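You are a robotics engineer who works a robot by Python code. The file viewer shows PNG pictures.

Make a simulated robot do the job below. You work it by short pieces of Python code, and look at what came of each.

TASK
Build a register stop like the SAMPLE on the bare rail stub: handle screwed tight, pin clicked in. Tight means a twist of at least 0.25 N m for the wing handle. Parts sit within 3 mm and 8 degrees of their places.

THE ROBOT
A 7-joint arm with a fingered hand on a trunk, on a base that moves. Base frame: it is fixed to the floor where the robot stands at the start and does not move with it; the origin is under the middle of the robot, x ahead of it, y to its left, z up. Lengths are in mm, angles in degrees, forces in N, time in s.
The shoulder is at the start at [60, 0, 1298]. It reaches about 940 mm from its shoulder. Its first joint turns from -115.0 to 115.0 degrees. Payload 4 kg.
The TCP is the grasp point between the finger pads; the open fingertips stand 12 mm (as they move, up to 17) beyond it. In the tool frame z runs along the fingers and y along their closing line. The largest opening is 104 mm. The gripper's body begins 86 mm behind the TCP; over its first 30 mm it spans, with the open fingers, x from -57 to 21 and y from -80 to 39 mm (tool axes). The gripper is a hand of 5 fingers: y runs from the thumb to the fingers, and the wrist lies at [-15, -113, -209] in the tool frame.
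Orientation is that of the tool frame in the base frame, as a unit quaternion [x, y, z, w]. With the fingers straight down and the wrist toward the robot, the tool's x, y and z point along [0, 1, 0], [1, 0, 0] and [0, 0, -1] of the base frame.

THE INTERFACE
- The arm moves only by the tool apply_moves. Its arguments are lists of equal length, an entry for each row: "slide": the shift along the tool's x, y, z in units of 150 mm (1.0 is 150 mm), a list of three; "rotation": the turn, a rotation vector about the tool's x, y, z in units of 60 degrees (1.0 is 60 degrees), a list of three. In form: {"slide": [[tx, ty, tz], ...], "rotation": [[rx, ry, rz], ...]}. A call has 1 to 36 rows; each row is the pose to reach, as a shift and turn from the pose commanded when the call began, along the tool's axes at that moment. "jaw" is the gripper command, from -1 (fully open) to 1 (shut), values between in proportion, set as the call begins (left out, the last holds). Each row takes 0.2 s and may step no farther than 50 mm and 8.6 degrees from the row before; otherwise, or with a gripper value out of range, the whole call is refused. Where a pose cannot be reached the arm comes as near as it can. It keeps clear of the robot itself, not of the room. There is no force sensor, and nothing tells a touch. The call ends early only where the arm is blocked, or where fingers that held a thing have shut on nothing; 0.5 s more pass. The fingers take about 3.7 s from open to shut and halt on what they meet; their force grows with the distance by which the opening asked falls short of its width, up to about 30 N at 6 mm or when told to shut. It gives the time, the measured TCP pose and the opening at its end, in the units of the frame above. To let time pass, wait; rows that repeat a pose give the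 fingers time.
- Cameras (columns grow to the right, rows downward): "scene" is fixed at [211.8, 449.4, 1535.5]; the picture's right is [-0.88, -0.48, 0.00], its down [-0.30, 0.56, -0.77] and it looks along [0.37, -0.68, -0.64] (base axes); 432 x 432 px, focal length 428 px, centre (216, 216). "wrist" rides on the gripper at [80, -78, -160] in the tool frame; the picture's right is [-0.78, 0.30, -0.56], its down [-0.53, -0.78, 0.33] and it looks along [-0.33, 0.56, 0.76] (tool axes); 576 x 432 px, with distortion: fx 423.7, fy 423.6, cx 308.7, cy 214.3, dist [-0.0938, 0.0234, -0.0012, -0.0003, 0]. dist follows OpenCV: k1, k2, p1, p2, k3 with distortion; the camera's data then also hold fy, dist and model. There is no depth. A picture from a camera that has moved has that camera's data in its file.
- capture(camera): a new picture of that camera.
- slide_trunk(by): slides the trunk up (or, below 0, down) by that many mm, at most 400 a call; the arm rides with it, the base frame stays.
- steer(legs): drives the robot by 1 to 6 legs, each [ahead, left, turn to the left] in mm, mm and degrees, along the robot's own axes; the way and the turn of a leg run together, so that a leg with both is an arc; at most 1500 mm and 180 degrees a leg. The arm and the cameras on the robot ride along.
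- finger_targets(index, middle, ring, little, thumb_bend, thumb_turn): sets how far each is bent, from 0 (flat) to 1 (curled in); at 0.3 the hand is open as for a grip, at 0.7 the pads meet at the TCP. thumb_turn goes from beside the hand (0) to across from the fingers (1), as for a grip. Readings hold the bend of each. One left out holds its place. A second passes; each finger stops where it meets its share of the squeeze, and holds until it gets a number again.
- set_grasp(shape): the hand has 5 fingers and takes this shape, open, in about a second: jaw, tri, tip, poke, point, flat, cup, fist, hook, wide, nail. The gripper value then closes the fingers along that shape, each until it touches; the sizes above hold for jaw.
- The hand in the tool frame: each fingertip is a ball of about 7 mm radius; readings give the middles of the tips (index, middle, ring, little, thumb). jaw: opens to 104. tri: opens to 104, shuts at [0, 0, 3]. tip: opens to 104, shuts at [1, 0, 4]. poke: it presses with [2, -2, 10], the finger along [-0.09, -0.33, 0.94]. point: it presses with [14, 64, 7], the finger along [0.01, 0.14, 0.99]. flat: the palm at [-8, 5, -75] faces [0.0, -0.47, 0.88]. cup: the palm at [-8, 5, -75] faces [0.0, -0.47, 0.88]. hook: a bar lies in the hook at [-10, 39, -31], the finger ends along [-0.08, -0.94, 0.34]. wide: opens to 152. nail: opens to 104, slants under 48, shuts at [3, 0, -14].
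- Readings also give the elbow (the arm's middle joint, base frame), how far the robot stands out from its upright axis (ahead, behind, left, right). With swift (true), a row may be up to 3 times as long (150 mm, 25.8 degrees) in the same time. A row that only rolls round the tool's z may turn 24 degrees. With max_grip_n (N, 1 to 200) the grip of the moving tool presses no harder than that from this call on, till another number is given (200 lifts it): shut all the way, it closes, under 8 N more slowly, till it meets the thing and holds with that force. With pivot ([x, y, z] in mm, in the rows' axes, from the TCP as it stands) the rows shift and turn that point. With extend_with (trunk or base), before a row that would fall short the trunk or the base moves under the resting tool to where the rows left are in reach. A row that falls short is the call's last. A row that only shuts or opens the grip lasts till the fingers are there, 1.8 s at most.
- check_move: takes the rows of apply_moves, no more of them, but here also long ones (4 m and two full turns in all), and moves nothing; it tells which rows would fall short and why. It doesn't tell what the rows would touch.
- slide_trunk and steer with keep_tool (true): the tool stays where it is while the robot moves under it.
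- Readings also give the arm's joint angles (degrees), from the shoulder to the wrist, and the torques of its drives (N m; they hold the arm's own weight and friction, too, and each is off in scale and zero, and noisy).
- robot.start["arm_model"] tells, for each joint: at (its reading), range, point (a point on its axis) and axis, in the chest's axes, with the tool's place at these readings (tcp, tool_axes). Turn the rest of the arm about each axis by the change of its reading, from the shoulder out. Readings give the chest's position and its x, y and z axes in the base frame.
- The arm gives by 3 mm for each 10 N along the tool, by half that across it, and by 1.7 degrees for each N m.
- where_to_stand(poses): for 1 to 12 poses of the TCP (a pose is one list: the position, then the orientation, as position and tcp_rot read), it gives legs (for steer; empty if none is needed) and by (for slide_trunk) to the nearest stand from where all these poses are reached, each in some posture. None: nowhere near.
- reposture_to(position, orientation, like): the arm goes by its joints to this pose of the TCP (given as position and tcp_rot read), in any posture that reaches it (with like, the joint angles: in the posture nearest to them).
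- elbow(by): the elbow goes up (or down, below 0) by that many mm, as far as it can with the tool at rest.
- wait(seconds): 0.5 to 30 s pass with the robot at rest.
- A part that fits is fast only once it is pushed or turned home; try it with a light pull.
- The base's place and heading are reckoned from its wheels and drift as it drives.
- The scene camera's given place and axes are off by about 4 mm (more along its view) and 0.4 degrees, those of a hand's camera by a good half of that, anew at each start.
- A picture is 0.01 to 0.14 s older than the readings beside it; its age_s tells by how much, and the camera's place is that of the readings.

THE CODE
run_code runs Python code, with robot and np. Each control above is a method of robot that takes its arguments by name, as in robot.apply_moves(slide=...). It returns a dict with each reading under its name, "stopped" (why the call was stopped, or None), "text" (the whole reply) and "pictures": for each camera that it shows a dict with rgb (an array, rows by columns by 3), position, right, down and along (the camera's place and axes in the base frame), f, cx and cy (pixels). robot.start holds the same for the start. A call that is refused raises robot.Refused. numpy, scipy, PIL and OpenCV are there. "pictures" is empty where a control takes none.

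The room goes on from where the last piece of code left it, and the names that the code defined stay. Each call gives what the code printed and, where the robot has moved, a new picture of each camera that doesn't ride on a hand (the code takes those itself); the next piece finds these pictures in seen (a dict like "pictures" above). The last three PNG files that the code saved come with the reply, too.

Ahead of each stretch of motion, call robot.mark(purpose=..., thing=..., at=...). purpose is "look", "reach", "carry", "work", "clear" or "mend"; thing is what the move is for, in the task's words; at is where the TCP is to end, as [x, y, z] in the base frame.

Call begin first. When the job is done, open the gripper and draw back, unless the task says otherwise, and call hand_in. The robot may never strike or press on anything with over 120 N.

Request:
begin()

```text
The code runs in /workdir/runs/start0.
time: 0.0
position: [284.2, -350.1, 1171.4]
tcp_rot: [0.708, 0.706, 0.0, 0.001]
opening: 103.8
shape: jaw
bend: [0.3, 0.3, 0.3, 0.3, 0.3, 0.97]
fingertips: [[5.8, 57.9, 3.7], [-10.8, 59.0, 3.8], [-28.5, 59.4, -0.1], [-43.2, 57.5, -18.9], [-0.1, -59.4, 1.2]]
joint angles: [97.5, 24.0, 29.0, 112.4, 38.0, 40.3, -100.0]
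joint torques: [0.41, -12.06, 1.61, -5.58, 0.61, 0.19, 0.01]
elbow: [40.1, -141.5, 1615.7]
trunk travel left (down, up): [-878.0, 112.0]
robot x, y, heading: [1.6, -0.2, -0.2]
stands out: [360.0, 276.0, 276.0, 417.0]
chest position: [-0.0, -0.9, 1298.2]
chest axes: [[1.0, 0.0, -0.0003], [0.0, 1.0, 0.0006], [0.0003, -0.0006, 1.0]]
at 0 s; pictures: scene
```

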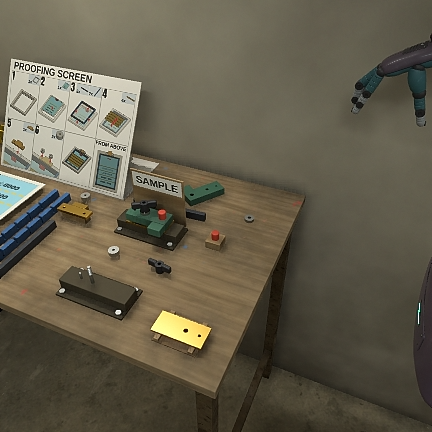

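```python
from PIL import Image
import json
print(robot.start.keys())
print(robot.start['text'])
print(robot.start['arm_model'])
s=robot.start['pictures']['scene']
print({k:v for k,v in s.items() if k!='rgb'})
Image.fromarray(s['rgb']).crop((0,140,320,400)).resize((1280,1040),Image.LANCZOS).save('a.png')
Image.fromarray(s['rgb']).crop((0,50,160,210)).resize((1120,1120),Image.LANCZOS).save('b.png')
w=robot.capture(camera='wrist')
print(w['text'])
wp=w['pictures']['wrist']
print({k:v for k,v in wp.items() if k!='rgb'})
Image.fromarray(wp['rgb']).save('c.png')
```

```text
dict_keys(['stopped', 'text', 'time', 'position', 'tcp_rot', 'opening', 'shape', 'bend', 'fingertips', 'joint angles', 'joint torques', 'elbow', 'trunk travel left (down, up)', 'robot x, y, heading', 'stands out', 'chest position', 'chest axes', 'pictures', 'arm_model'])
time: 0.0
position: [284.2, -350.1, 1171.4]
tcp_rot: [0.708, 0.706, 0.0, 0.001]
opening: 103.8
shape: jaw
bend: [0.3, 0.3, 0.3, 0.3, 0.3, 0.97]
fingertips: [[5.8, 57.9, 3.7], [-10.8, 59.0, 3.8], [-28.5, 59.4, -0.1], [-43.2, 57.5, -18.9], [-0.1, -59.4, 1.2]]
joint angles: [97.5, 24.0, 29.0, 112.4, 38.0, 40.3, -100.0]
joint torques: [0.41, -12.06, 1.61, -5.58, 0.61, 0.19, 0.01]
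elbow: [40.1, -141.5, 1615.7]
trunk travel left (down, up): [-878.0, 112.0]
robot x, y, heading: [1.6, -0.2, -0.2]
stands out: [360.0, 276.0, 276.0, 417.0]
chest position: [-0.0, -0.9, 1298.2]
chest axes: [[1.0, 0.0, -0.0003], [0.0, 1.0, 0.0006], [0.0003, -0.0006, 1.0]]
{'at': [97.52, 24.02, 29.03, 112.36, 38.03, 40.34, -100.04], 'range': [[-112.0, 112.0], [-18.0, 155.0], [-147.0, 147.0], [2.0, 152.0], [-164.0, 164.0], [-115.0, 115.0], [-172.0, 172.0]], 'point': [[59.7, 0.7, -99.9], [59.7, 0.8, 0.1], [54.0, -41.6, 96.1], [40.9, -140.3, 319.9], [82.2, -211.7, 244.1], [170.0, -363.5, 83.2], [212.1, -363.6, 27.3]], 'axis': [[0.0003, -0.0006, -1.0], [0.9914, -0.1308, 0.0003], [-0.0535, -0.4031, 0.9136], [0.9248, 0.3252, 0.1976], [0.3688, -0.6377, -0.6762], [0.7862, -0.1741, 0.5929], [0.602, -0.0005, -0.7985]], 'slides': [False, False, False, False, False, False, False], 'tcp': [283.5, -348.6, -126.0], 'tool_axes': [[0.0, 1.0, -0.0006], [1.0, 0.0, 0.0003], [0.0003, -0.0006, -1.0]]}
{'position': array([ 211.8,  449.4, 1535.5]), 'right': array([-0.8785, -0.4777,  0.    ]), 'down': array([-0.3043,  0.5597, -0.7708]), 'along': array([ 0.3682, -0.6771, -0.6371]), 'f': 428.5, 'cx': 216.0, 'cy': 216.0, 'age_s': 0.086}
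taken
{'position': array([ 206.1, -268.5, 1330.3]), 'right': array([ 0.2964, -0.7768,  0.5557]), 'down': array([-0.7768, -0.5346, -0.3329]), 'along': array([ 0.5557, -0.333 , -0.7618]), 'f': 423.7, 'cx': 308.7, 'cy': 214.3, 'fy': 423.6, 'dist': array([-0.0938,  0.0234, -0.0012, -0.0003,  0.    ]), 'model': 'radial', 'age_s': 0.045}
at 0 s; pictures: a.png, b.png, c.png
```

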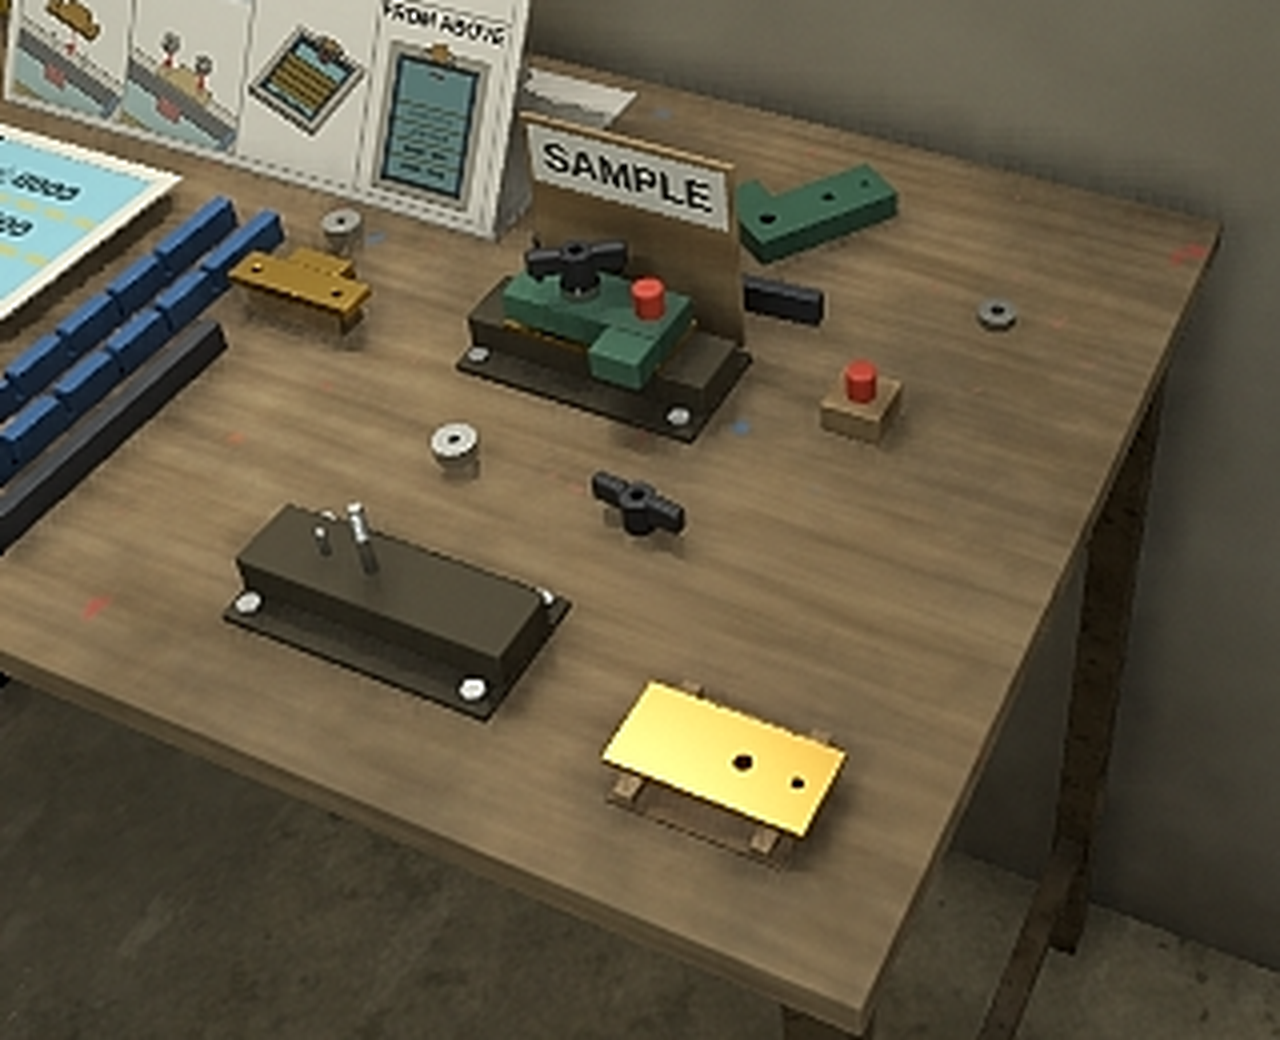

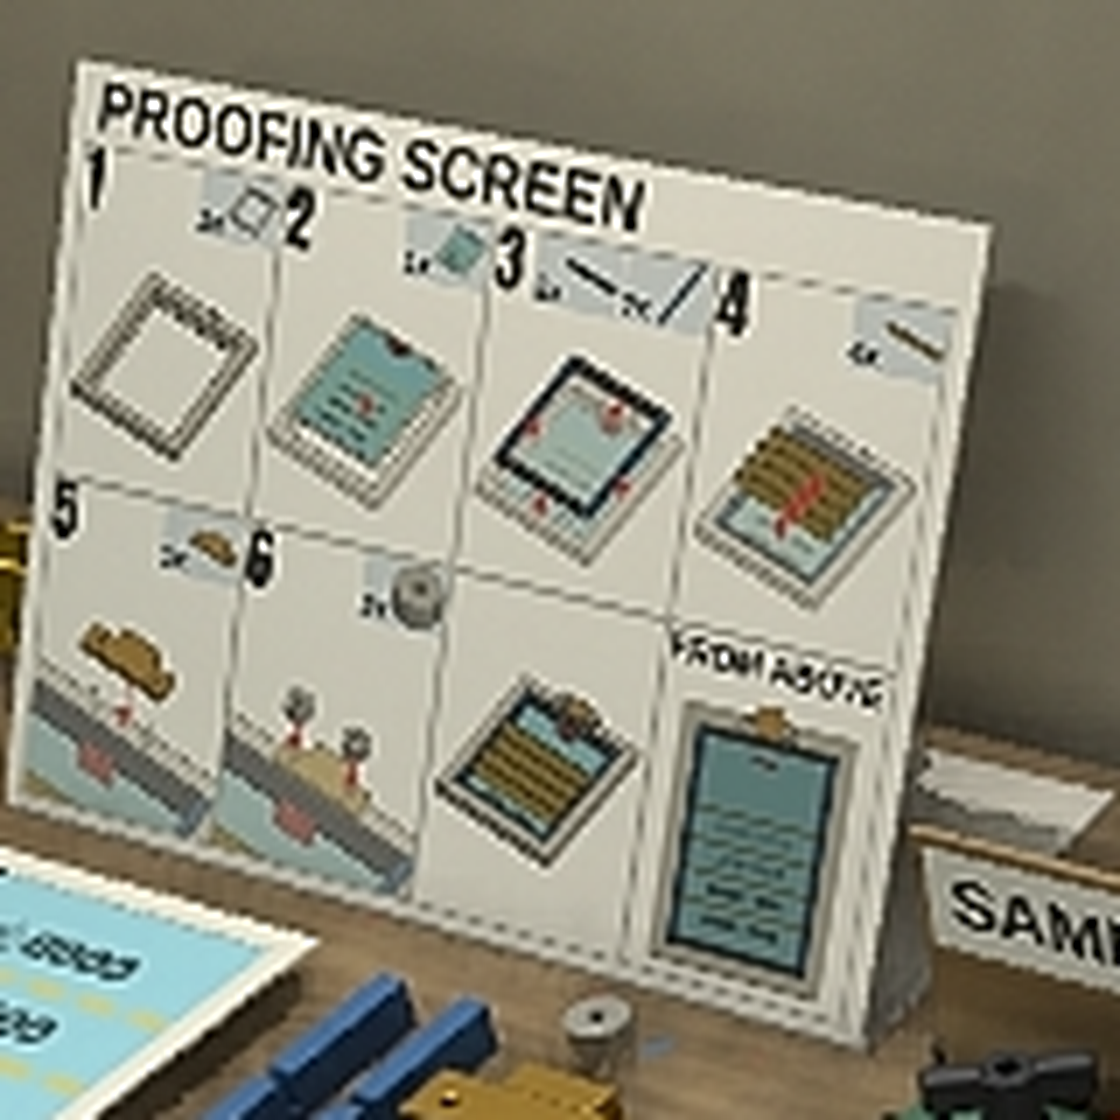

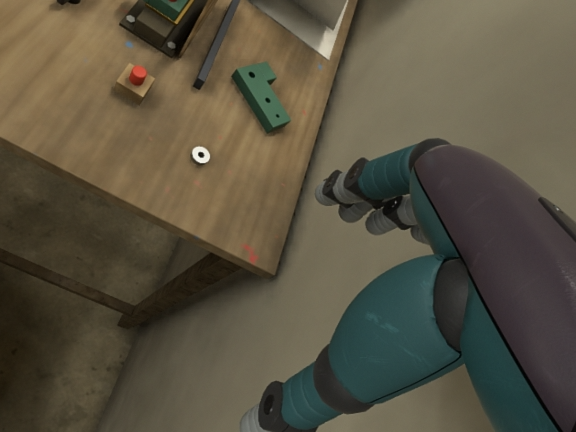

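```python
import cv2
from scipy.spatial.transform import Rotation as Rot
from scipy.optimize import least_squares
np.set_printoptions(precision=2,suppress=True,linewidth=160)
def camR(c):
    M=np.array([c['right'],c['down'],c['along']],float).T
    U,S,Vt=np.linalg.svd(M); return U@Vt
def Kd(c):
    return np.array([[c['f'],0,c['cx']],[0,c.get('fy',c['f']),c['cy']],[0,0,1.]]), np.array(c.get('dist',np.zeros(5)),float)
def ray(c,uv):
    K,d=Kd(c)
    p=cv2.undistortPointsIter(np.array([[uv]],float),K,d,None,None,(3,50,1e-9))[0,0]
    v=camR(c)@np.array([p[0],p[1],1]); return np.array(c['position'],float),v/np.linalg.norm(v)
def onz(c,uv,z):
    o,v=ray(c,uv); return o+v*(z-o[2])/v[2]
def proj(c,P):
    K,d=Kd(c); P=np.atleast_2d(np.array(P,float))
    Q=(P-np.array(c['position']))@camR(c)
    return cv2.projectPoints(Q,np.zeros(3),np.zeros(3),K,d)[0][:,0]
def tri(*obs):
    A=np.zeros((3,3));b=np.zeros(3)
    for c,uv in obs:
        o,v=ray(c,uv);M=np.eye(3)-np.outer(v,v);A+=M;b+=M@o
    P=np.linalg.solve(A,b)
    return P,[np.round(proj(c,P)[0]-uv,1) for c,uv in obs]
from PIL import ImageDraw
def zoom(c,box,k,name,grid=10,pts=None,gain=1.0,gamma=1.0,lines=None):
    rgb=c['rgb'] if isinstance(c,dict) else c
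    a=np.clip(((rgb/255.)**gamma)*gain*255,0,255).astype(np.uint8)
    im=Image.fromarray(a).crop(box).resize((int((box[2]-box[0])*k),int((box[3]-box[1])*k)),Image.BICUBIC)
    d=ImageDraw.Draw(im)
    f=lambda p:((p[0]-box[0]+.5)*k,(p[1]-box[1]+.5)*k)
    if grid:
        for x in range((box[0]//grid+1)*grid,box[2],grid):
            X=f((x,0))[0]; d.line([X,0,X,8],fill='yellow'); d.text((X+2,8),str(x),fill='yellow')
            for y in range((box[1]//grid+1)*grid,box[3],grid):
                Y=f((0,y))[1]; d.point([X,Y],fill='cyan'); d.point([X+1,Y],fill='cyan');d.point([X,Y+1],fill='cyan');d.point([X+1,Y+1],fill='cyan')
        for y in range((box[1]//grid+1)*grid,box[3],grid):
            Y=f((0,y))[1]; d.line([0,Y,8,Y],fill='yellow'); d.text((10,Y-5),str(y),fill='yellow')
    if pts is not None:
        for p in pts:
            X,Y=f(p); d.line([X-4,Y,X+4,Y],fill='magenta'); d.line([X,Y-4,X,Y+4],fill='magenta')
    if lines is not None:
        for L in lines:
            d.line([f(p) for p in L],fill='magenta')
    im.save(name)
S0=s;W0=wp
zoom(S0,(105,170,265,260),8,'a.png',gamma=0.8)
zoom(W0,(100,0,310,180),6,'b.png',gamma=0.8)
zoom(S0,(50,240,220,360),7,'c.png',gamma=0.8)
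print(tri((S0,(248.7,218)),(W0,(201,155))))
print(tri((S0,(215,232)),(W0,(139,72))))
print(tri((S0,(305,196)),(W0,(276,276))))
```

```text
(array([ 528.49, -300.59,  860.14]), [array([-0.2, -0.2]), array([-0.4,  0.4])])
(array([ 558.19, -183.62,  891.65]), [array([0.2, 0.2]), array([ 0.3, -0.3])])
(array([ 440.52, -465.32,  850.89]), [array([-0.3, -0.3]), array([-0.5,  0.6])])
at 0 s; pictures: a.png, b.png, c.png
```

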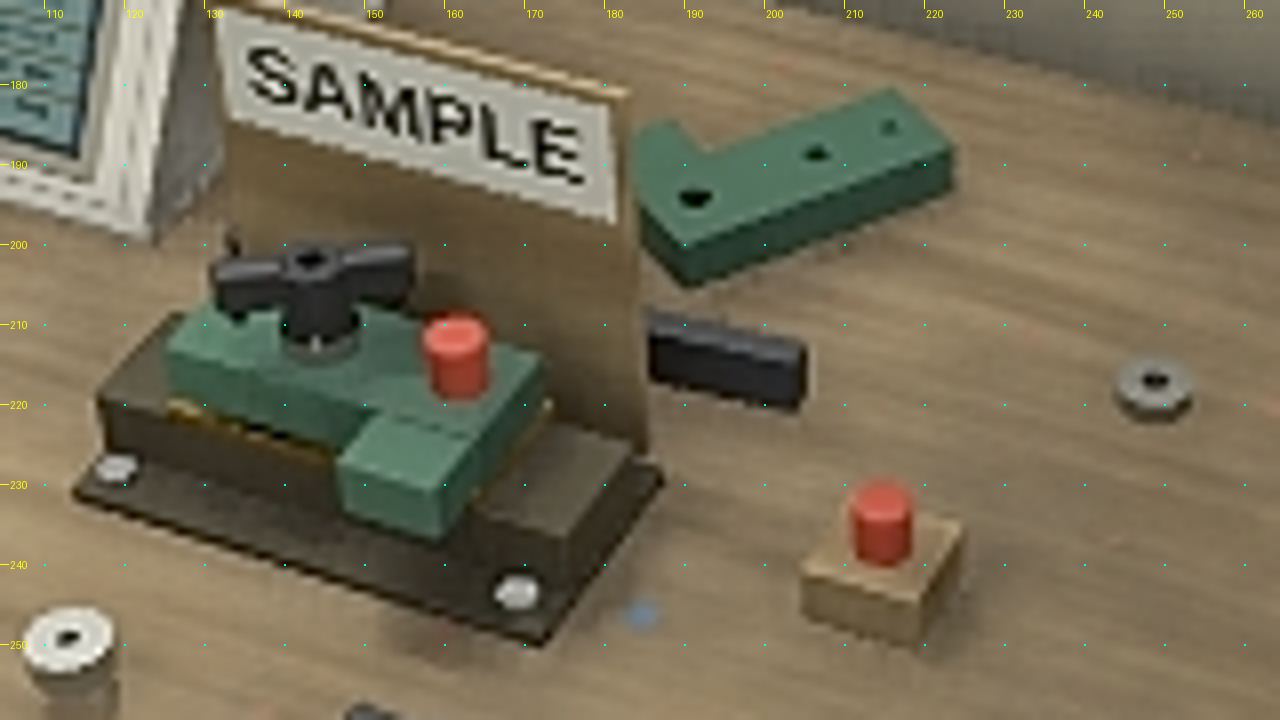

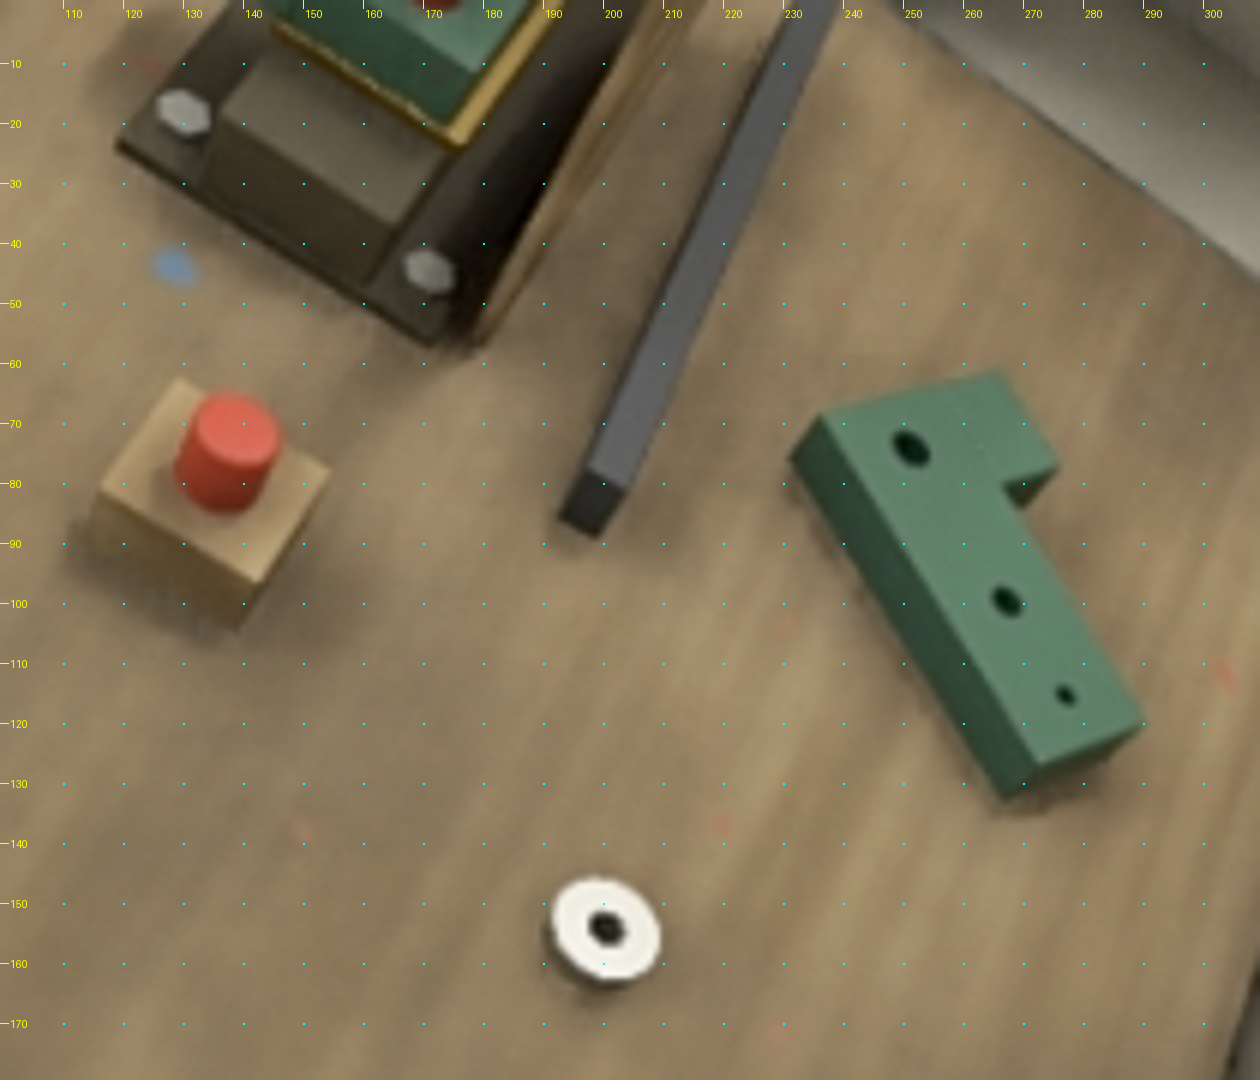

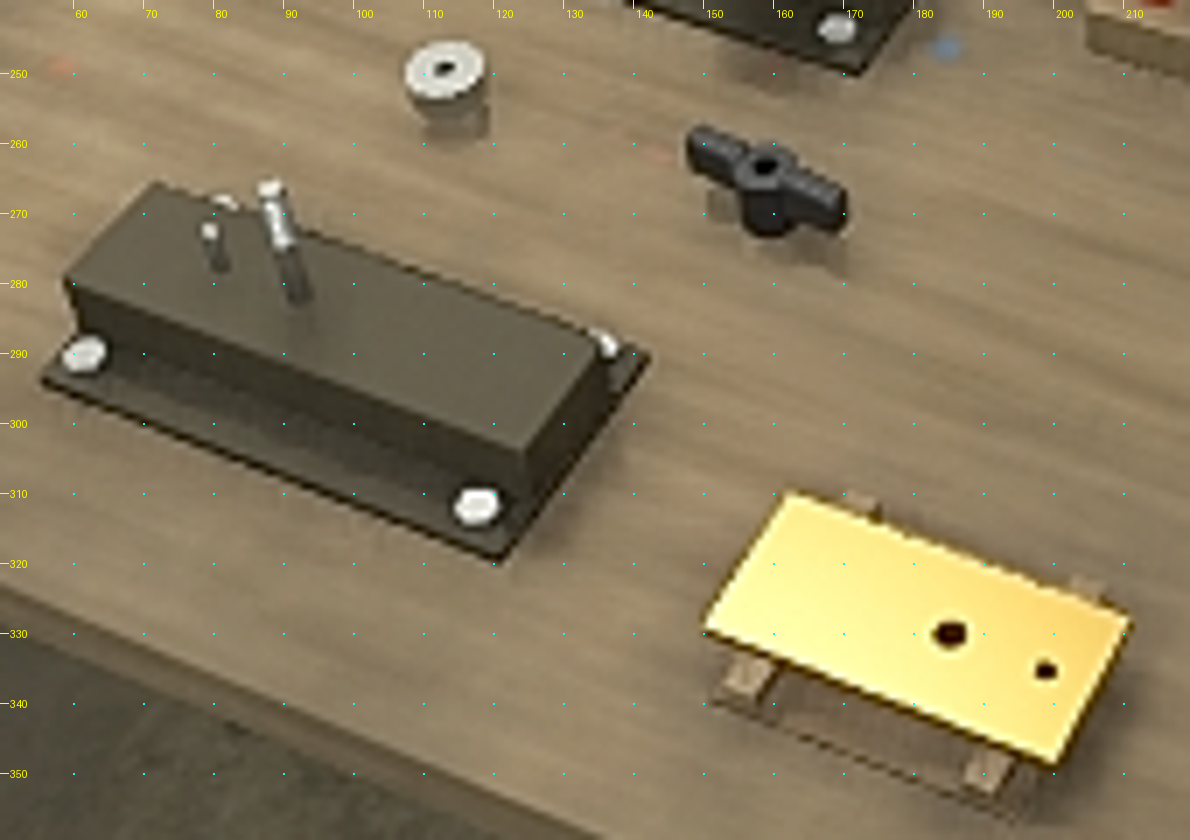

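```python
def Z(box,k): return lambda x,y:(box[0]+x/k-.5,box[1]+y/k-.5)
a=Z((105,170),8); b=Z((100,0),6); c=Z((50,240),7)
for n,p,q in [('washer',(1155,381),(606,928)),('pin',(882,500),(238,432)),('g big',(695,197),(911,449)),('g mid',(816,154),(1007,601)),('g small',(890,127),(1066,695)),
 ('g c1',(690,250),(821,414)),('g c2',(955,148),(1038,765)),('g c3',(890,87),(1146,722)),('g c1b',(692,289),(789,458)),('g c2b',(954,187),(1004,802)),('blue',(643,615),(175,267)),('bolt',(516,593),(183,111)),('base c',(541,645),(116,147)),('blk1',(801,566),(178,378)),('blk2',(918,601),(101,486)),('blk3',(965,524),(256,582)),('rail c',(562,537),(222,115)),('rail c2',(631,446),(393,224))]:
    print(n,*tri((S0,a(*p)),(W0,b(*q))))
for n,p,z in [('stud base',(300,298),880),('dowel base',(221,267),880),('rail',(157,182),880),('rail',(63,277),880),('rail',(521,452),880),('rail',(598,340),880),('plate',(40,380),858),('plate',(502,560),858),('plate',(651,354),858),
 ('shim',(790,490),870),('shim',(703,626),870),('shim',(1056,764),870),('shim',(1131,621),870),('shim big',(950,633),870),('shim small',(1046,670),870),('handle',(765,165),878),('wing',(692,135),878),('wing',(842,193),878),('nut',(444,68),870)]:
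    print(n,onz(S0,c(*p),z))
print(onz(S0,(216,392),853),onz(S0,(0,303),853))
```

```text
washer [ 527.27 -299.36  863.79] [array([-0., -0.]), array([-0.1,  0.1])]
pin [ 558.79 -183.38  891.7 ] [array([0.1, 0.2]), array([ 0.3, -0.3])]
g big [ 690.61 -298.68  876.01] [array([0. , 0.1]), array([ 0.1, -0.1])]
g mid [ 668.25 -338.    875.97] [array([0., 0.]), array([ 0., -0.])]
g small [ 653.74 -361.94  876.79] [array([-0., -0.]), array([-0.,  0.])]
g c1 [ 679.51 -275.83  875.56] [array([-0.2, -0.4]), array([-0.6,  0.5])]
g c2 [ 630.77 -364.23  874.89] [array([-0. , -0.1]), array([-0.1,  0.1])]
g c3 [ 665.36 -383.72  875.2 ] [array([0.1, 0.1]), array([ 0.2, -0.2])]
g c1b [ 679.02 -275.98  858.84] [array([-0. , -0.1]), array([-0.1,  0.1])]
g c2b [ 630.8  -364.83  857.81] [array([0.1, 0.2]), array([ 0.3, -0.3])]
blue [ 615.49 -143.42  855.2 ] [array([-0., -0.]), array([-0.,  0.])]
bolt [ 645.38 -124.39  865.86] [array([0.1, 0.1]), array([ 0.1, -0.1])]
base c [ 633.02 -117.42  856.89] [array([0.1, 0.1]), array([ 0.2, -0.2])]
blk1 [ 574.56 -164.27  875.06] [array([0.1, 0.1]), array([ 0.2, -0.2])]
blk2 [ 539.2  -167.56  875.38] [array([-0.1, -0.1]), array([-0.2,  0.2])]
blk3 [ 542.06 -201.99  875.36] [array([0. , 0.1]), array([ 0.1, -0.1])]
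rail c [ 635.79 -135.59  882.45] [array([0.1, 0.1]), array([ 0.2, -0.2])]
rail c2 [ 638.51 -176.88  884.01] [array([0.1, 0.1]), array([ 0.2, -0.2])]
stud base [710.21  56.59 880.  ]
dowel base [738.56  58.36 880.  ]
rail [779.11  41.48 880.  ]
rail [776.29  83.31 880.  ]
rail [619.21  70.81 880.  ]
rail [624.94  28.25 880.  ]
plate [772.12 103.86 858.  ]
plate [614.25  90.37 858.  ]
plate [621.91  11.02 858.  ]
shim [552.11  40.15 870.  ]
shim [547.21  88.25 870.  ]
shim [444.41  79.72 870.  ]
shim [448.68  32.88 870.  ]
shim big [488.75  58.96 870.  ]
shim small [460.75  56.77 870.  ]
handle [623.63 -53.33 878.  ]
wing [650.57 -53.21 878.  ]
wing [596.66 -54.72 878.  ]
nut [742.74 -46.12 870.  ]
[385.86 129.33 853.  ] [856.19 171.87 853.  ]
at 0 s; pictures: none, as the robot has not moved
```

```python
from scipy.spatial.transform import Slerp
def Rh(psi):
    p=np.radians(psi); y=np.array([np.cos(p),np.sin(p),0]); z=np.array([0,0,-1.]); return np.array([np.cross(y,z),y,z]).T
def head(R): return np.degrees(np.arctan2(R[1,1],R[0,1]))
def pose(r): return np.array(r['position'],float),Rot.from_quat(r['tcp_rot']).as_matrix()
def q(psi): return list(Rot.from_matrix(Rh(psi)).as_quat())
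CMD=[np.array(robot.start['position'],float),Rh(0)]
def rel(P,R):
    return list(CMD[1].T@(np.array(P)-CMD[0])/150), list(np.degrees(Rot.from_matrix(CMD[1].T@R).as_rotvec())/60)
def chk(wps):
    rows=[rel(P,Rh(h) if np.isscalar(h) else h) for P,h in wps]
    return robot.check_move(slide=[r[0] for r in rows],rotation=[r[1] for r in rows])['text']
print(chk([((400,-130,1100),45),((498,60,950),94.5),((498,60,870),94.5),((498,60,950),94.5),((600,60,960),4),((697,58,950),-85.5),((697,58,885),-85.5),((697,58,1020),-85.5),((673,-329,1020),-30),((673,-329,870),-30),((673,-329,1020),-30),((697,-100,1020),30),((697,58,950),94.5),((697,58,895),94.5)]))
ps=[[498,60,870]+q(94.5),[697,58,885]+q(-85.5),[673,-329,870]+q(-30),[697,58,895]+q(94.5),[527,-299,850]+q(0),[624,-53,875]+q(90),[706,59,915]+q(100),[706,59,915]+q(-100)]
print(robot.where_to_stand(poses=ps)['text'])
AM=robot.start['arm_model']
pt=np.array(AM['point']);print(np.linalg.norm(pt[3]-pt[1]),np.linalg.norm(pt[5]-pt[3]))
```

```text
would fall short: row 12, 13, 14 (row 12: joint 7 at its end (1 is at the shoulder); short by 77.0 mm and 20.0 degrees; another posture of the arm reaches the last pose; with extend_with the robot looks for a place from which the rows are in reach)
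fingertips at the last pose, as now bent (base frame): [[686.0, 116.0, 892.0], [703.0, 118.0, 891.0], [720.0, 120.0, 895.0], [735.0, 119.0, 914.0], [701.0, 0.0, 893.0]]
legs: [[75.0, 0.0, 0.0]]
by: -200.0
350.04955363491035 350.01705672724006
at 0 s; pictures: scene
```

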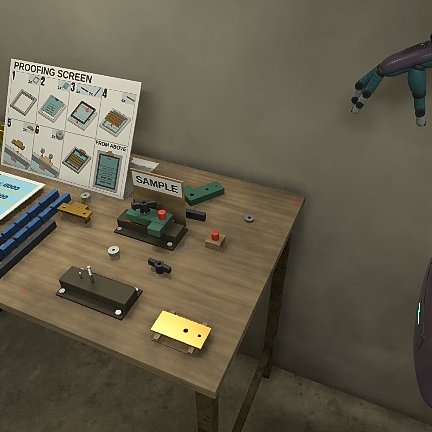

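```python
AT=np.array(AM['at']);RG=np.array(AM['range']);AX=np.array(AM['axis']);AX/=np.linalg.norm(AX,axis=1)[:,None]
def fk(j,chest=(0,0,1298)):
    R=np.eye(3);t=np.zeros(3);pts=[];axs=[]
    for i in range(7):
        pts.append(R@pt[i]+t);axs.append(R@AX[i])
        Ri=Rot.from_rotvec(AX[i]*np.radians(j[i]-AT[i])).as_matrix()
        t=t+R@(pt[i]-Ri@pt[i]);R=R@Ri
    return R@np.array(AM['tcp'])+t+chest,R@np.array(AM['tool_axes']).T,np.array(pts)+chest,np.array(axs)
def ik(j,P,R,chest,it=15,cen=0.0):
    j=np.array(j,float)
    for k in range(it):
        p,r,pts,axs=fk(j,chest)
        e=np.r_[(P-p)/300,Rot.from_matrix(R@r.T).as_rotvec()]
        J=np.r_[np.cross(axs,p-pts).T/300,axs.T]
        Ji=J.T@np.linalg.inv(J@J.T+1e-4*np.eye(6))
        x=(j-RG.mean(1))/(RG[:,1]-RG[:,0])*2
        d=Ji@e-(np.eye(7)-Ji@J)@(cen*x**5 if k<it-4 else 0*x)
        j=np.clip(j+np.degrees(d),RG[:,0],RG[:,1])
    return j,np.linalg.norm(e)
def sim(j,wps,chest,cen=0.02,verbose=True):
    p,r,_,_=fk(j,chest);h=head(r)
    for P,H in wps:
        P=np.array(P,float);n=int(max(np.linalg.norm(P-p)/30,abs(H-h)/6))+1;me=0;mj=0
        for k in range(1,n+1):
            j2,e=ik(j,p+(P-p)*k/n,Rh(h+(H-h)*k/n),chest,cen=cen);me=max(me,e);mj=max(mj,abs(j2-j).max());j=j2
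        p,h=P,H
        if verbose:print(P,H,np.round(j),round(me,3),round(mj),np.round(fk(j,chest)[2][3]))
    return j
wps=[((400,-130,1100),45),((498,60,950),94.5),((498,60,870),94.5),((498,60,950),94.5),((600,60,960),4),((697,58,950),-85.5),((697,58,885),-85.5),((697,58,1020),-85.5),((673,-329,1020),-30),((673,-329,870),-30),((673,-329,1020),-30),((697,-100,1020),30),((697,58,950),94.5),((697,58,895),94.5),((706,58,915),120),((706,58,915),0),((706,58,915),-120)]
for ch in [(0,0,1298),(0,0,1098),(70,0,1098)]:
    print(ch); sim(AT,wps,np.array(ch))
```

```text
(0, 0, 1298)
[ 400. -130. 1100.] 45 [  70.   33.   36.  120.   35.   33. -114.] 0.0 4 [ 126. -180. 1591.]
[498.  60. 950.] 94.5 [  30.   67.   32.   92.    9.   37. -115.] 0.0 5 [ 338. -161. 1436.]
[498.  60. 870.] 94.5 [  29.   79.   31.   85.    5.   34. -118.] 0.0 4 [ 359. -168. 1366.]
[498.  60. 950.] 94.5 [  32.   68.   35.   92.    5.   37. -113.] 0.0 4 [ 335. -169. 1431.]
[600.  60. 960.] 4 [ 21.  64.  34. 100.  47. -26. -69.] 0.0 4 [ 351. -114. 1454.]
[697.  58. 950.] -85.5 [ -2.  85.  38.  43. 103. -81. -53.] 0.0 7 [ 408.   14. 1327.]
[697.  58. 885.] -85.5 [ -5.  94.  37.  35. 101. -78. -54.] 0.0 3 [ 408.   28. 1273.]
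[ 697.   58. 1020.] -85.5 [ -0.  78.  41.  48. 104. -86. -54.] 0.0 4 [ 402.    1. 1372.]
[ 673. -329. 1020.] -30 [  53.   73.   46.   66.   96.  -30. -131.] 0.0 14 [ 263. -265. 1401.]
[ 673. -329.  870.] -30 [  47.   90.   38.   54.   85.  -21. -121.] 0.0 3 [ 298. -255. 1301.]
[ 673. -329. 1020.] -30 [  53.   74.   48.   66.   95.  -31. -130.] 0.0 3 [ 260. -269. 1397.]
[ 697. -100. 1020.] 30 [  52.  100.   92.   68.   91.  -53. -172.] 0.441 8 [ 274. -270. 1240.]
[697.  58. 950.] 94.5 [   8.   88.   14.   29. -156.  -73.   70.] 1.922 271 [ 406.  -49. 1311.]
[697.  58. 895.] 94.5 [   6.   97.    5.   18. -148.  -75.   68.] 0.0 6 [ 405.  -33. 1254.]
[706.  58. 915.] 120 [ -49.  155.  -95.  152. -111.  115. -109.] 3.589 309 [156. 113. 981.]
[706.  58. 915.] 0 [ 10. 142. 147.  76. 164.  73.  15.] 4.24 275 [ 270.  -36. 1021.]
[706.  58. 915.] -120 [-112.  -18.  147.  126.   85.  115. -172.] 4.03 294 [ 100.  -99. 1631.]
(0, 0, 1098)
[ 400. -130. 1100.] 45 [ 71.   6.  34. 109.  37.  67. -98.] 0.0 3 [  70.  -31. 1447.]
[498.  60. 950.] 94.5 [  36.   42.   42.   96.   13.   56. -104.] 0.0 4 [ 248. -138. 1359.]
[498.  60. 870.] 94.5 [  35.   52.   39.   97.    9.   47. -107.] 0.0 3 [ 285. -155. 1315.]
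[498.  60. 950.] 94.5 [  37.   43.   43.   96.   11.   55. -103.] 0.0 3 [ 247. -143. 1356.]
[600.  60. 960.] 4 [-14.  30. -11. 103.  22.  12. -19.] 0.0 9 [ 227.   41. 1403.]
[697.  58. 950.] -85.5 [-38.  75. -68.  48.  27.  79.  85.] 0.0 10 [ 326.  207. 1191.]
[697.  58. 885.] -85.5 [-38.  80. -65.  49.  28.  74.  88.] 0.0 2 [ 332.  211. 1161.]
[ 697.   58. 1020.] -85.5 [-36.  69. -68.  44.  23.  86.  83.] 0.0 3 [ 324.  193. 1223.]
[ 673. -329. 1020.] -30 [ 14.  49. -29.  63.  33.  37. -18.] 0.0 9 [ 314.  -65. 1329.]
[ 673. -329.  870.] -30 [ 19.  60. -20.  67.  39.  21. -26.] 0.0 3 [ 347.  -96. 1274.]
[ 673. -329. 1020.] -30 [ 14.  49. -29.  63.  34.  38. -18.] 0.0 3 [ 315.  -64. 1329.]
[ 697. -100. 1020.] 30 [ 17.  44.  -0.  66.  36.  49. -66.] 0.0 6 [ 293.  -71. 1349.]
[697.  58. 950.] 94.5 [   9.   67.   14.   36.   24.   83. -101.] 0.0 5 [ 379.  -50. 1233.]
[697.  58. 895.] 94.5 [   9.   71.   14.   37.   23.   79. -104.] 0.0 2 [ 387.  -53. 1210.]
[706.  58. 915.] 120 [  11.   91.  122.   17.   96. -113.   73.] 0.944 213 [ 403.  -69. 1090.]
[706.  58. 915.] 0 [ -31.   55.  -43.   80. -113.  -27.  140.] 1.716 260 [ 307.  147. 1298.]
[706.  58. 915.] -120 [ -68.   33.  -16.    2.  164. -115. -172.] 3.926 230 [ 131.  178. 1391.]
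(70, 0, 1098)
[ 400. -130. 1100.] 45 [  77.   -4.   28.  117.   41.   75. -108.] 0.0 4 [ 124.   26. 1447.]
[498.  60. 950.] 94.5 [  41.   33.   42.  110.   20.   51. -111.] 0.0 5 [ 271. -124. 1393.]
[498.  60. 870.] 94.5 [  39.   45.   39.  111.   15.   41. -114.] 0.0 4 [ 321. -154. 1347.]
[498.  60. 950.] 94.5 [  43.   34.   45.  110.   18.   51. -109.] 0.0 4 [ 271. -132. 1390.]
[600.  60. 960.] 4 [-18.  21. -14. 117.  30.   7. -27.] 0.0 13 [ 249.   39. 1425.]
[697.  58. 950.] -85.5 [-52.  73. -77.  70.  33.  73.  78.] 0.0 13 [ 338.  263. 1199.]
[697.  58. 885.] -85.5 [-51.  78. -73.  71.  36.  68.  81.] 0.0 2 [ 345.  267. 1169.]
[ 697.   58. 1020.] -85.5 [-51.  67. -78.  67.  28.  78.  76.] 0.0 2 [ 332.  250. 1237.]
[ 673. -329. 1020.] -30 [ 14.  40. -30.  79.  39.  32. -29.] 0.0 10 [ 346.  -52. 1368.]
[ 673. -329.  870.] -30 [ 24.  51. -13.  83.  50.  13. -45.] 0.0 4 [ 379. -111. 1317.]
[ 673. -329. 1020.] -30 [ 13.  40. -31.  79.  40.  32. -30.] 0.0 4 [ 347.  -51. 1367.]
[ 697. -100. 1020.] 30 [ 17.  34.  -3.  83.  43.  46. -76.] 0.0 6 [ 316.  -58. 1389.]
[697.  58. 950.] 94.5 [  12.   53.   12.   63.   28.   73. -109.] 0.0 4 [ 404.  -56. 1308.]
[697.  58. 895.] 94.5 [  12.   58.   13.   64.   28.   68. -112.] 0.0 3 [ 420.  -61. 1283.]
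[706.  58. 915.] 120 [   9.   66.   17.   45.   16.   90. -123.] 0.0 4 [ 446.  -50. 1240.]
[706.  58. 915.] 0 [-20.  40. -20.  97.  45.  11. -33.] 0.0 8 [ 342.   79. 1366.]
[706.  58. 915.] -120 [-38.  81. -75.  47.  39.  99. 111.] 0.0 9 [ 404.  211. 1152.]
at 0 s; pictures: none, as the robot has not moved
```

```python
PICS={'W0':wp};LOG=[]
def brief(r):
    P,R=pose(r);LOG.append(r)
    print('t',r['time'],'pos',P,'head %.2f'%head(R),'zax',np.round(R[:,2],4).tolist(),'open',r['opening'],'stopped',r['stopped'])
    print('   err',P-CMD[0],'rot err',np.degrees(Rot.from_matrix(R@CMD[1].T).as_rotvec()),'j',r['joint angles'],'tq',r['joint torques'])
def snap(n,cam='wrist'):
    PICS[n]=robot.capture(camera=cam)['pictures'][cam]; PICS[n]['reading']=LOG[-1] if LOG else None; return PICS[n]
def rows_for(wps,v=40,w=7.5,ease=True):
    Ps=[CMD[0]]+[np.array(p,float) for p,h in wps];Rs=[CMD[1]]+[Rh(h) if np.isscalar(h) else h for p,h in wps]
    T=[0]
    for i in range(1,len(Ps)):
        T.append(T[-1]+max(np.linalg.norm(Ps[i]-Ps[i-1])/v,np.degrees(Rot.from_matrix(Rs[i-1].T@Rs[i]).magnitude())/w,1e-3))
    n=int(np.ceil(T[-1]+(1 if ease and T[-1]>1.5 else 0)))
    st=np.ones(n)
    if ease and n>2: st[0]=st[-1]=.5
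    ts=np.minimum(np.cumsum(st)/st.sum()*T[-1],T[-1])
    sl=Slerp(T,Rot.from_matrix(Rs));Ps=np.array(Ps)
    return [(np.array([np.interp(t,T,Ps[:,k]) for k in range(3)]),sl(t).as_matrix()) for t in ts]
def run_rows(rows,**kw):
    rr=[rel(P,R) for P,R in rows]
    r=robot.apply_moves(slide=[x[0] for x in rr],rotation=[x[1] for x in rr],**kw)
    CMD[0],CMD[1]=rows[-1][0].copy(),rows[-1][1].copy()
    brief(r)
    if r['stopped']: print(r['text'])
    return r
def go(wps,v=40,w=7.5,**kw): return run_rows(rows_for(wps,v,w),**kw)
robot.mark(purpose='reach',thing='brass shim',at=[498,60,870])
r=robot.steer(legs=[[60,0,0]]);print(r['text'])
LOG.append(r);snap('W1')
r=robot.slide_trunk(by=-190);print(r['text'])
LOG.append(r);snap('W2')
Image.fromarray(PICS['W1']['rgb']).save('a.png');Image.fromarray(PICS['W2']['rgb']).save('b.png')
```

```text
time: 1.4
position: [343.9, -349.9, 1170.7]
tcp_rot: [0.708, 0.706, 0.0, -0.001]
opening: 103.8
shape: jaw
bend: [0.3, 0.3, 0.3, 0.3, 0.3, 0.97]
fingertips: [[5.8, 57.9, 3.7], [-10.8, 59.0, 3.8], [-28.5, 59.4, -0.1], [-43.2, 57.5, -18.9], [-0.1, -59.4, 1.2]]
joint angles: [97.5, 24.1, 29.0, 112.3, 38.0, 40.4, -100.0]
joint torques: [0.32, -12.21, 1.44, -5.62, 0.55, 0.18, 0.02]
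elbow: [101.3, -141.3, 1618.5]
trunk travel left (down, up): [-878.0, 112.0]
robot x, y, heading: [59.1, 0.8, 0.1]
stands out: [361.0, 276.0, 276.0, 418.0]
chest position: [61.2, -0.5, 1297.2]
chest axes: [[1.0, 0.0004, -0.0007], [-0.0004, 1.0, 0.0006], [0.0007, -0.0006, 1.0]]
time: 4.2
position: [343.1, -350.9, 982.0]
tcp_rot: [0.708, 0.706, 0.0, 0.001]
opening: 103.8
shape: jaw
bend: [0.3, 0.3, 0.3, 0.3, 0.3, 0.97]
fingertips: [[5.8, 57.9, 3.7], [-10.8, 59.0, 3.8], [-28.5, 59.4, -0.1], [-43.2, 57.5, -18.9], [-0.1, -59.4, 1.2]]
joint angles: [97.6, 23.9, 29.1, 112.3, 38.0, 40.5, -99.9]
joint torques: [0.83, -11.79, 1.92, -5.32, 0.53, 0.08, -0.01]
elbow: [100.6, -140.1, 1426.1]
trunk travel left (down, up): [-688.0, 302.0]
robot x, y, heading: [59.2, 0.8, 0.1]
stands out: [360.0, 276.0, 276.0, 417.0]
chest position: [60.4, -0.8, 1109.0]
chest axes: [[1.0, 0.0004, -0.0003], [-0.0004, 1.0, 0.0005], [0.0003, -0.0005, 1.0]]
at 4 s; pictures: scene, a.png, b.png
```

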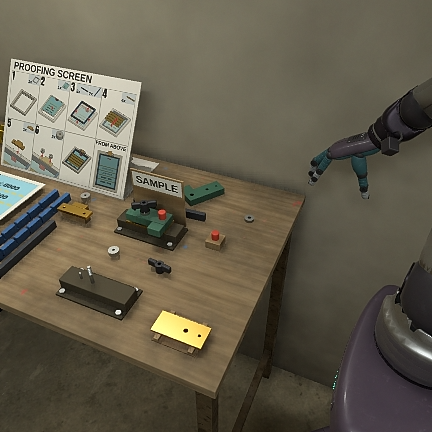

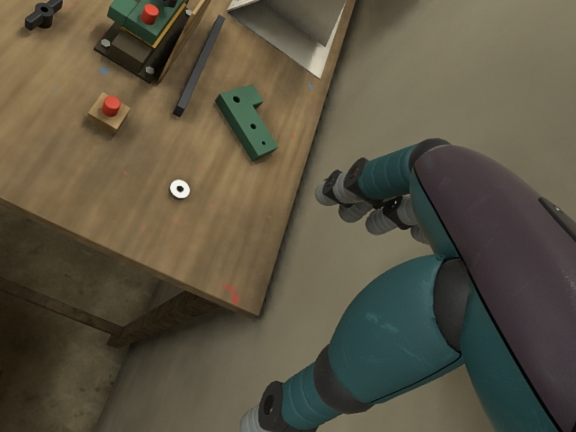

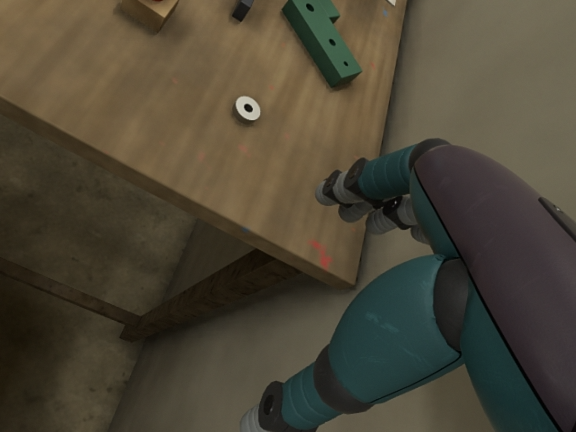

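```python
CMD[0]=np.array([343.5,-350.3,981.5]);CMD[1]=Rh(0)
r=robot.set_grasp(shape='tri');brief(r);print(r['fingertips'],r['bend'])
r=go([((460,-150,980),25)],jaw=-0.45);print(r['fingertips'],r['bend'])
snap('W3')
Image.fromarray(PICS['W3']['rgb']).resize((1152,864),Image.LANCZOS).save('a.png')
```

```text
t 5.1 pos [ 344.  -350.2  980.1] head -0.16 zax [0.0014, 0.0014, -1.0] open 101.7 stopped None
   err [ 0.5  0.1 -1.4] rot err [ 0.08 -0.08 -0.16] j [97.6, 24.0, 29.1, 112.4, 38.0, 40.3, -100.0] tq [0.26, -12.19, 1.67, -5.55, 0.59, 0.14, 0.0]
[[9.4, 58.8, 2.9], [-8.9, 59.6, 4.7], [-25.8, -7.1, -50.4], [-36.3, -9.4, -55.5], [-0.1, -59.4, 1.2]] [0.31, 0.3, 0.92, 0.93, 0.3, 0.97]
t 7.2 pos [ 461.6 -149.8  977. ] head 24.91 zax [-0.0028, -0.0006, -1.0] open 73.8 stopped None
   err [ 1.6  0.2 -3. ] rot err [-0.04  0.16 -0.09] j [78.7, 18.7, 42.7, 123.5, 40.7, 31.9, -97.4] tq [0.86, -8.46, 1.82, -5.24, 0.58, 0.21, -0.05]
[[8.8, 44.6, 4.7], [-8.5, 43.8, 4.3], [-24.6, -7.2, -54.9], [-36.8, -8.0, -61.7], [0.7, -44.8, 2.5]] [0.41, 0.41, 0.95, 0.96, 0.42, 0.99]
at 7 s; pictures: scene, a.png
```

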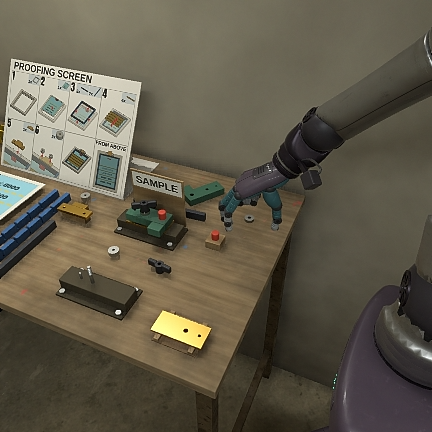

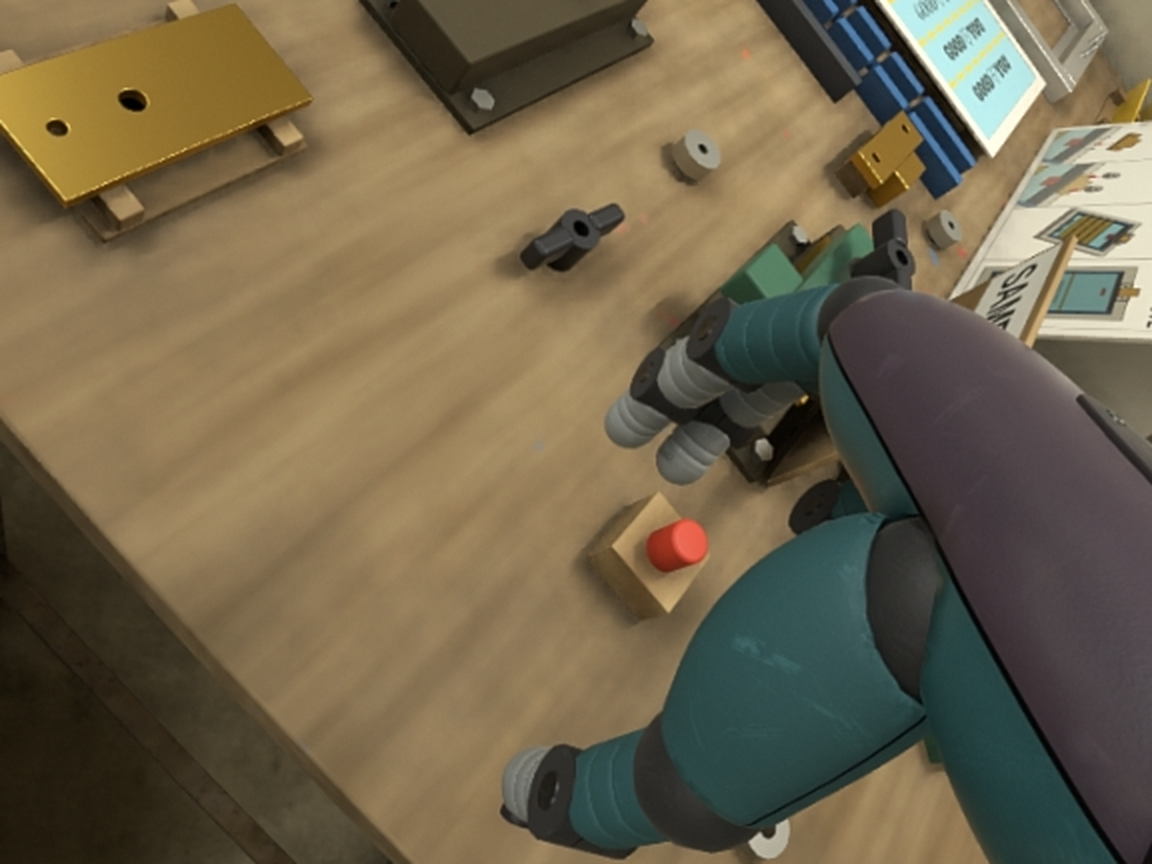

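```python
print(PICS['W3']['position'], pose(r)[0]+pose(r)[1]@np.array([80,-78,-160]))
r=go([((495,-20,965),55)]);snap('W4')
r=go([((498,60,925),94.5)]);snap('W5')
print(r['fingertips'])
Image.fromarray(PICS['W4']['rgb']).resize((1152,864),Image.LANCZOS).save('a.png')
Image.fromarray(PICS['W5']['rgb']).resize((1152,864),Image.LANCZOS).save('b.png')
for n in ['W1','W2','W3','W4','W5']:
    P,R=pose(PICS[n]['reading']);print(R.T@(PICS[n]['position']-P),np.round((R.T@camR(PICS[n])).T,4).tolist())
```

```text
[ 357.  -108.1 1136.8] [ 357.6  -109.99 1137.26]
t 9.1 pos [496.8 -17.1 964. ] head 54.83 zax [-0.0006, -0.0019, -1.0] open 73.8 stopped None
   err [ 1.8  2.9 -1. ] rot err [-0.11  0.03 -0.17] j [60.4, 26.5, 47.1, 119.9, 30.1, 33.3, -97.4] tq [0.95, -10.84, 2.55, -5.1, 0.52, 0.21, 0.01]
t 11.0 pos [498.1  61.3 923.4] head 94.36 zax [-0.0038, -0.0042, -1.0] open 73.8 stopped None
   err [ 0.1  1.3 -1.6] rot err [-0.24  0.22 -0.14] j [43.3, 40.9, 46.0, 109.3, 11.5, 46.1, -106.5] tq [-0.08, -13.44, 3.67, -4.25, 0.57, 0.34, 0.05]
[[8.8, 44.6, 4.7], [-8.5, 43.8, 4.3], [-24.6, -7.2, -54.9], [-36.8, -8.0, -61.7], [0.7, -44.8, 2.5]]
[  81.31  -76.26 -159.68] [[-0.7745, 0.2994, -0.5572], [-0.539, -0.7734, 0.3336], [-0.331, 0.5587, 0.7604]]
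[  82.06  -76.91 -160.13] [[-0.7758, 0.3009, -0.5546], [-0.5375, -0.7756, 0.3311], [-0.3305, 0.5549, 0.7634]]
[  81.97  -77.75 -159.54] [[-0.7763, 0.296, -0.5565], [-0.5345, -0.7771, 0.3323], [-0.3341, 0.5554, 0.7615]]
[  79.    -77.81 -158.6 ] [[-0.7771, 0.2956, -0.5557], [-0.534, -0.7769, 0.3335], [-0.3332, 0.5559, 0.7616]]
[  80.5   -78.38 -159.77] [[-0.7756, 0.2973, -0.5568], [-0.5353, -0.7772, 0.3307], [-0.3344, 0.5546, 0.7619]]
at 11 s; pictures: scene, a.png, b.png
```

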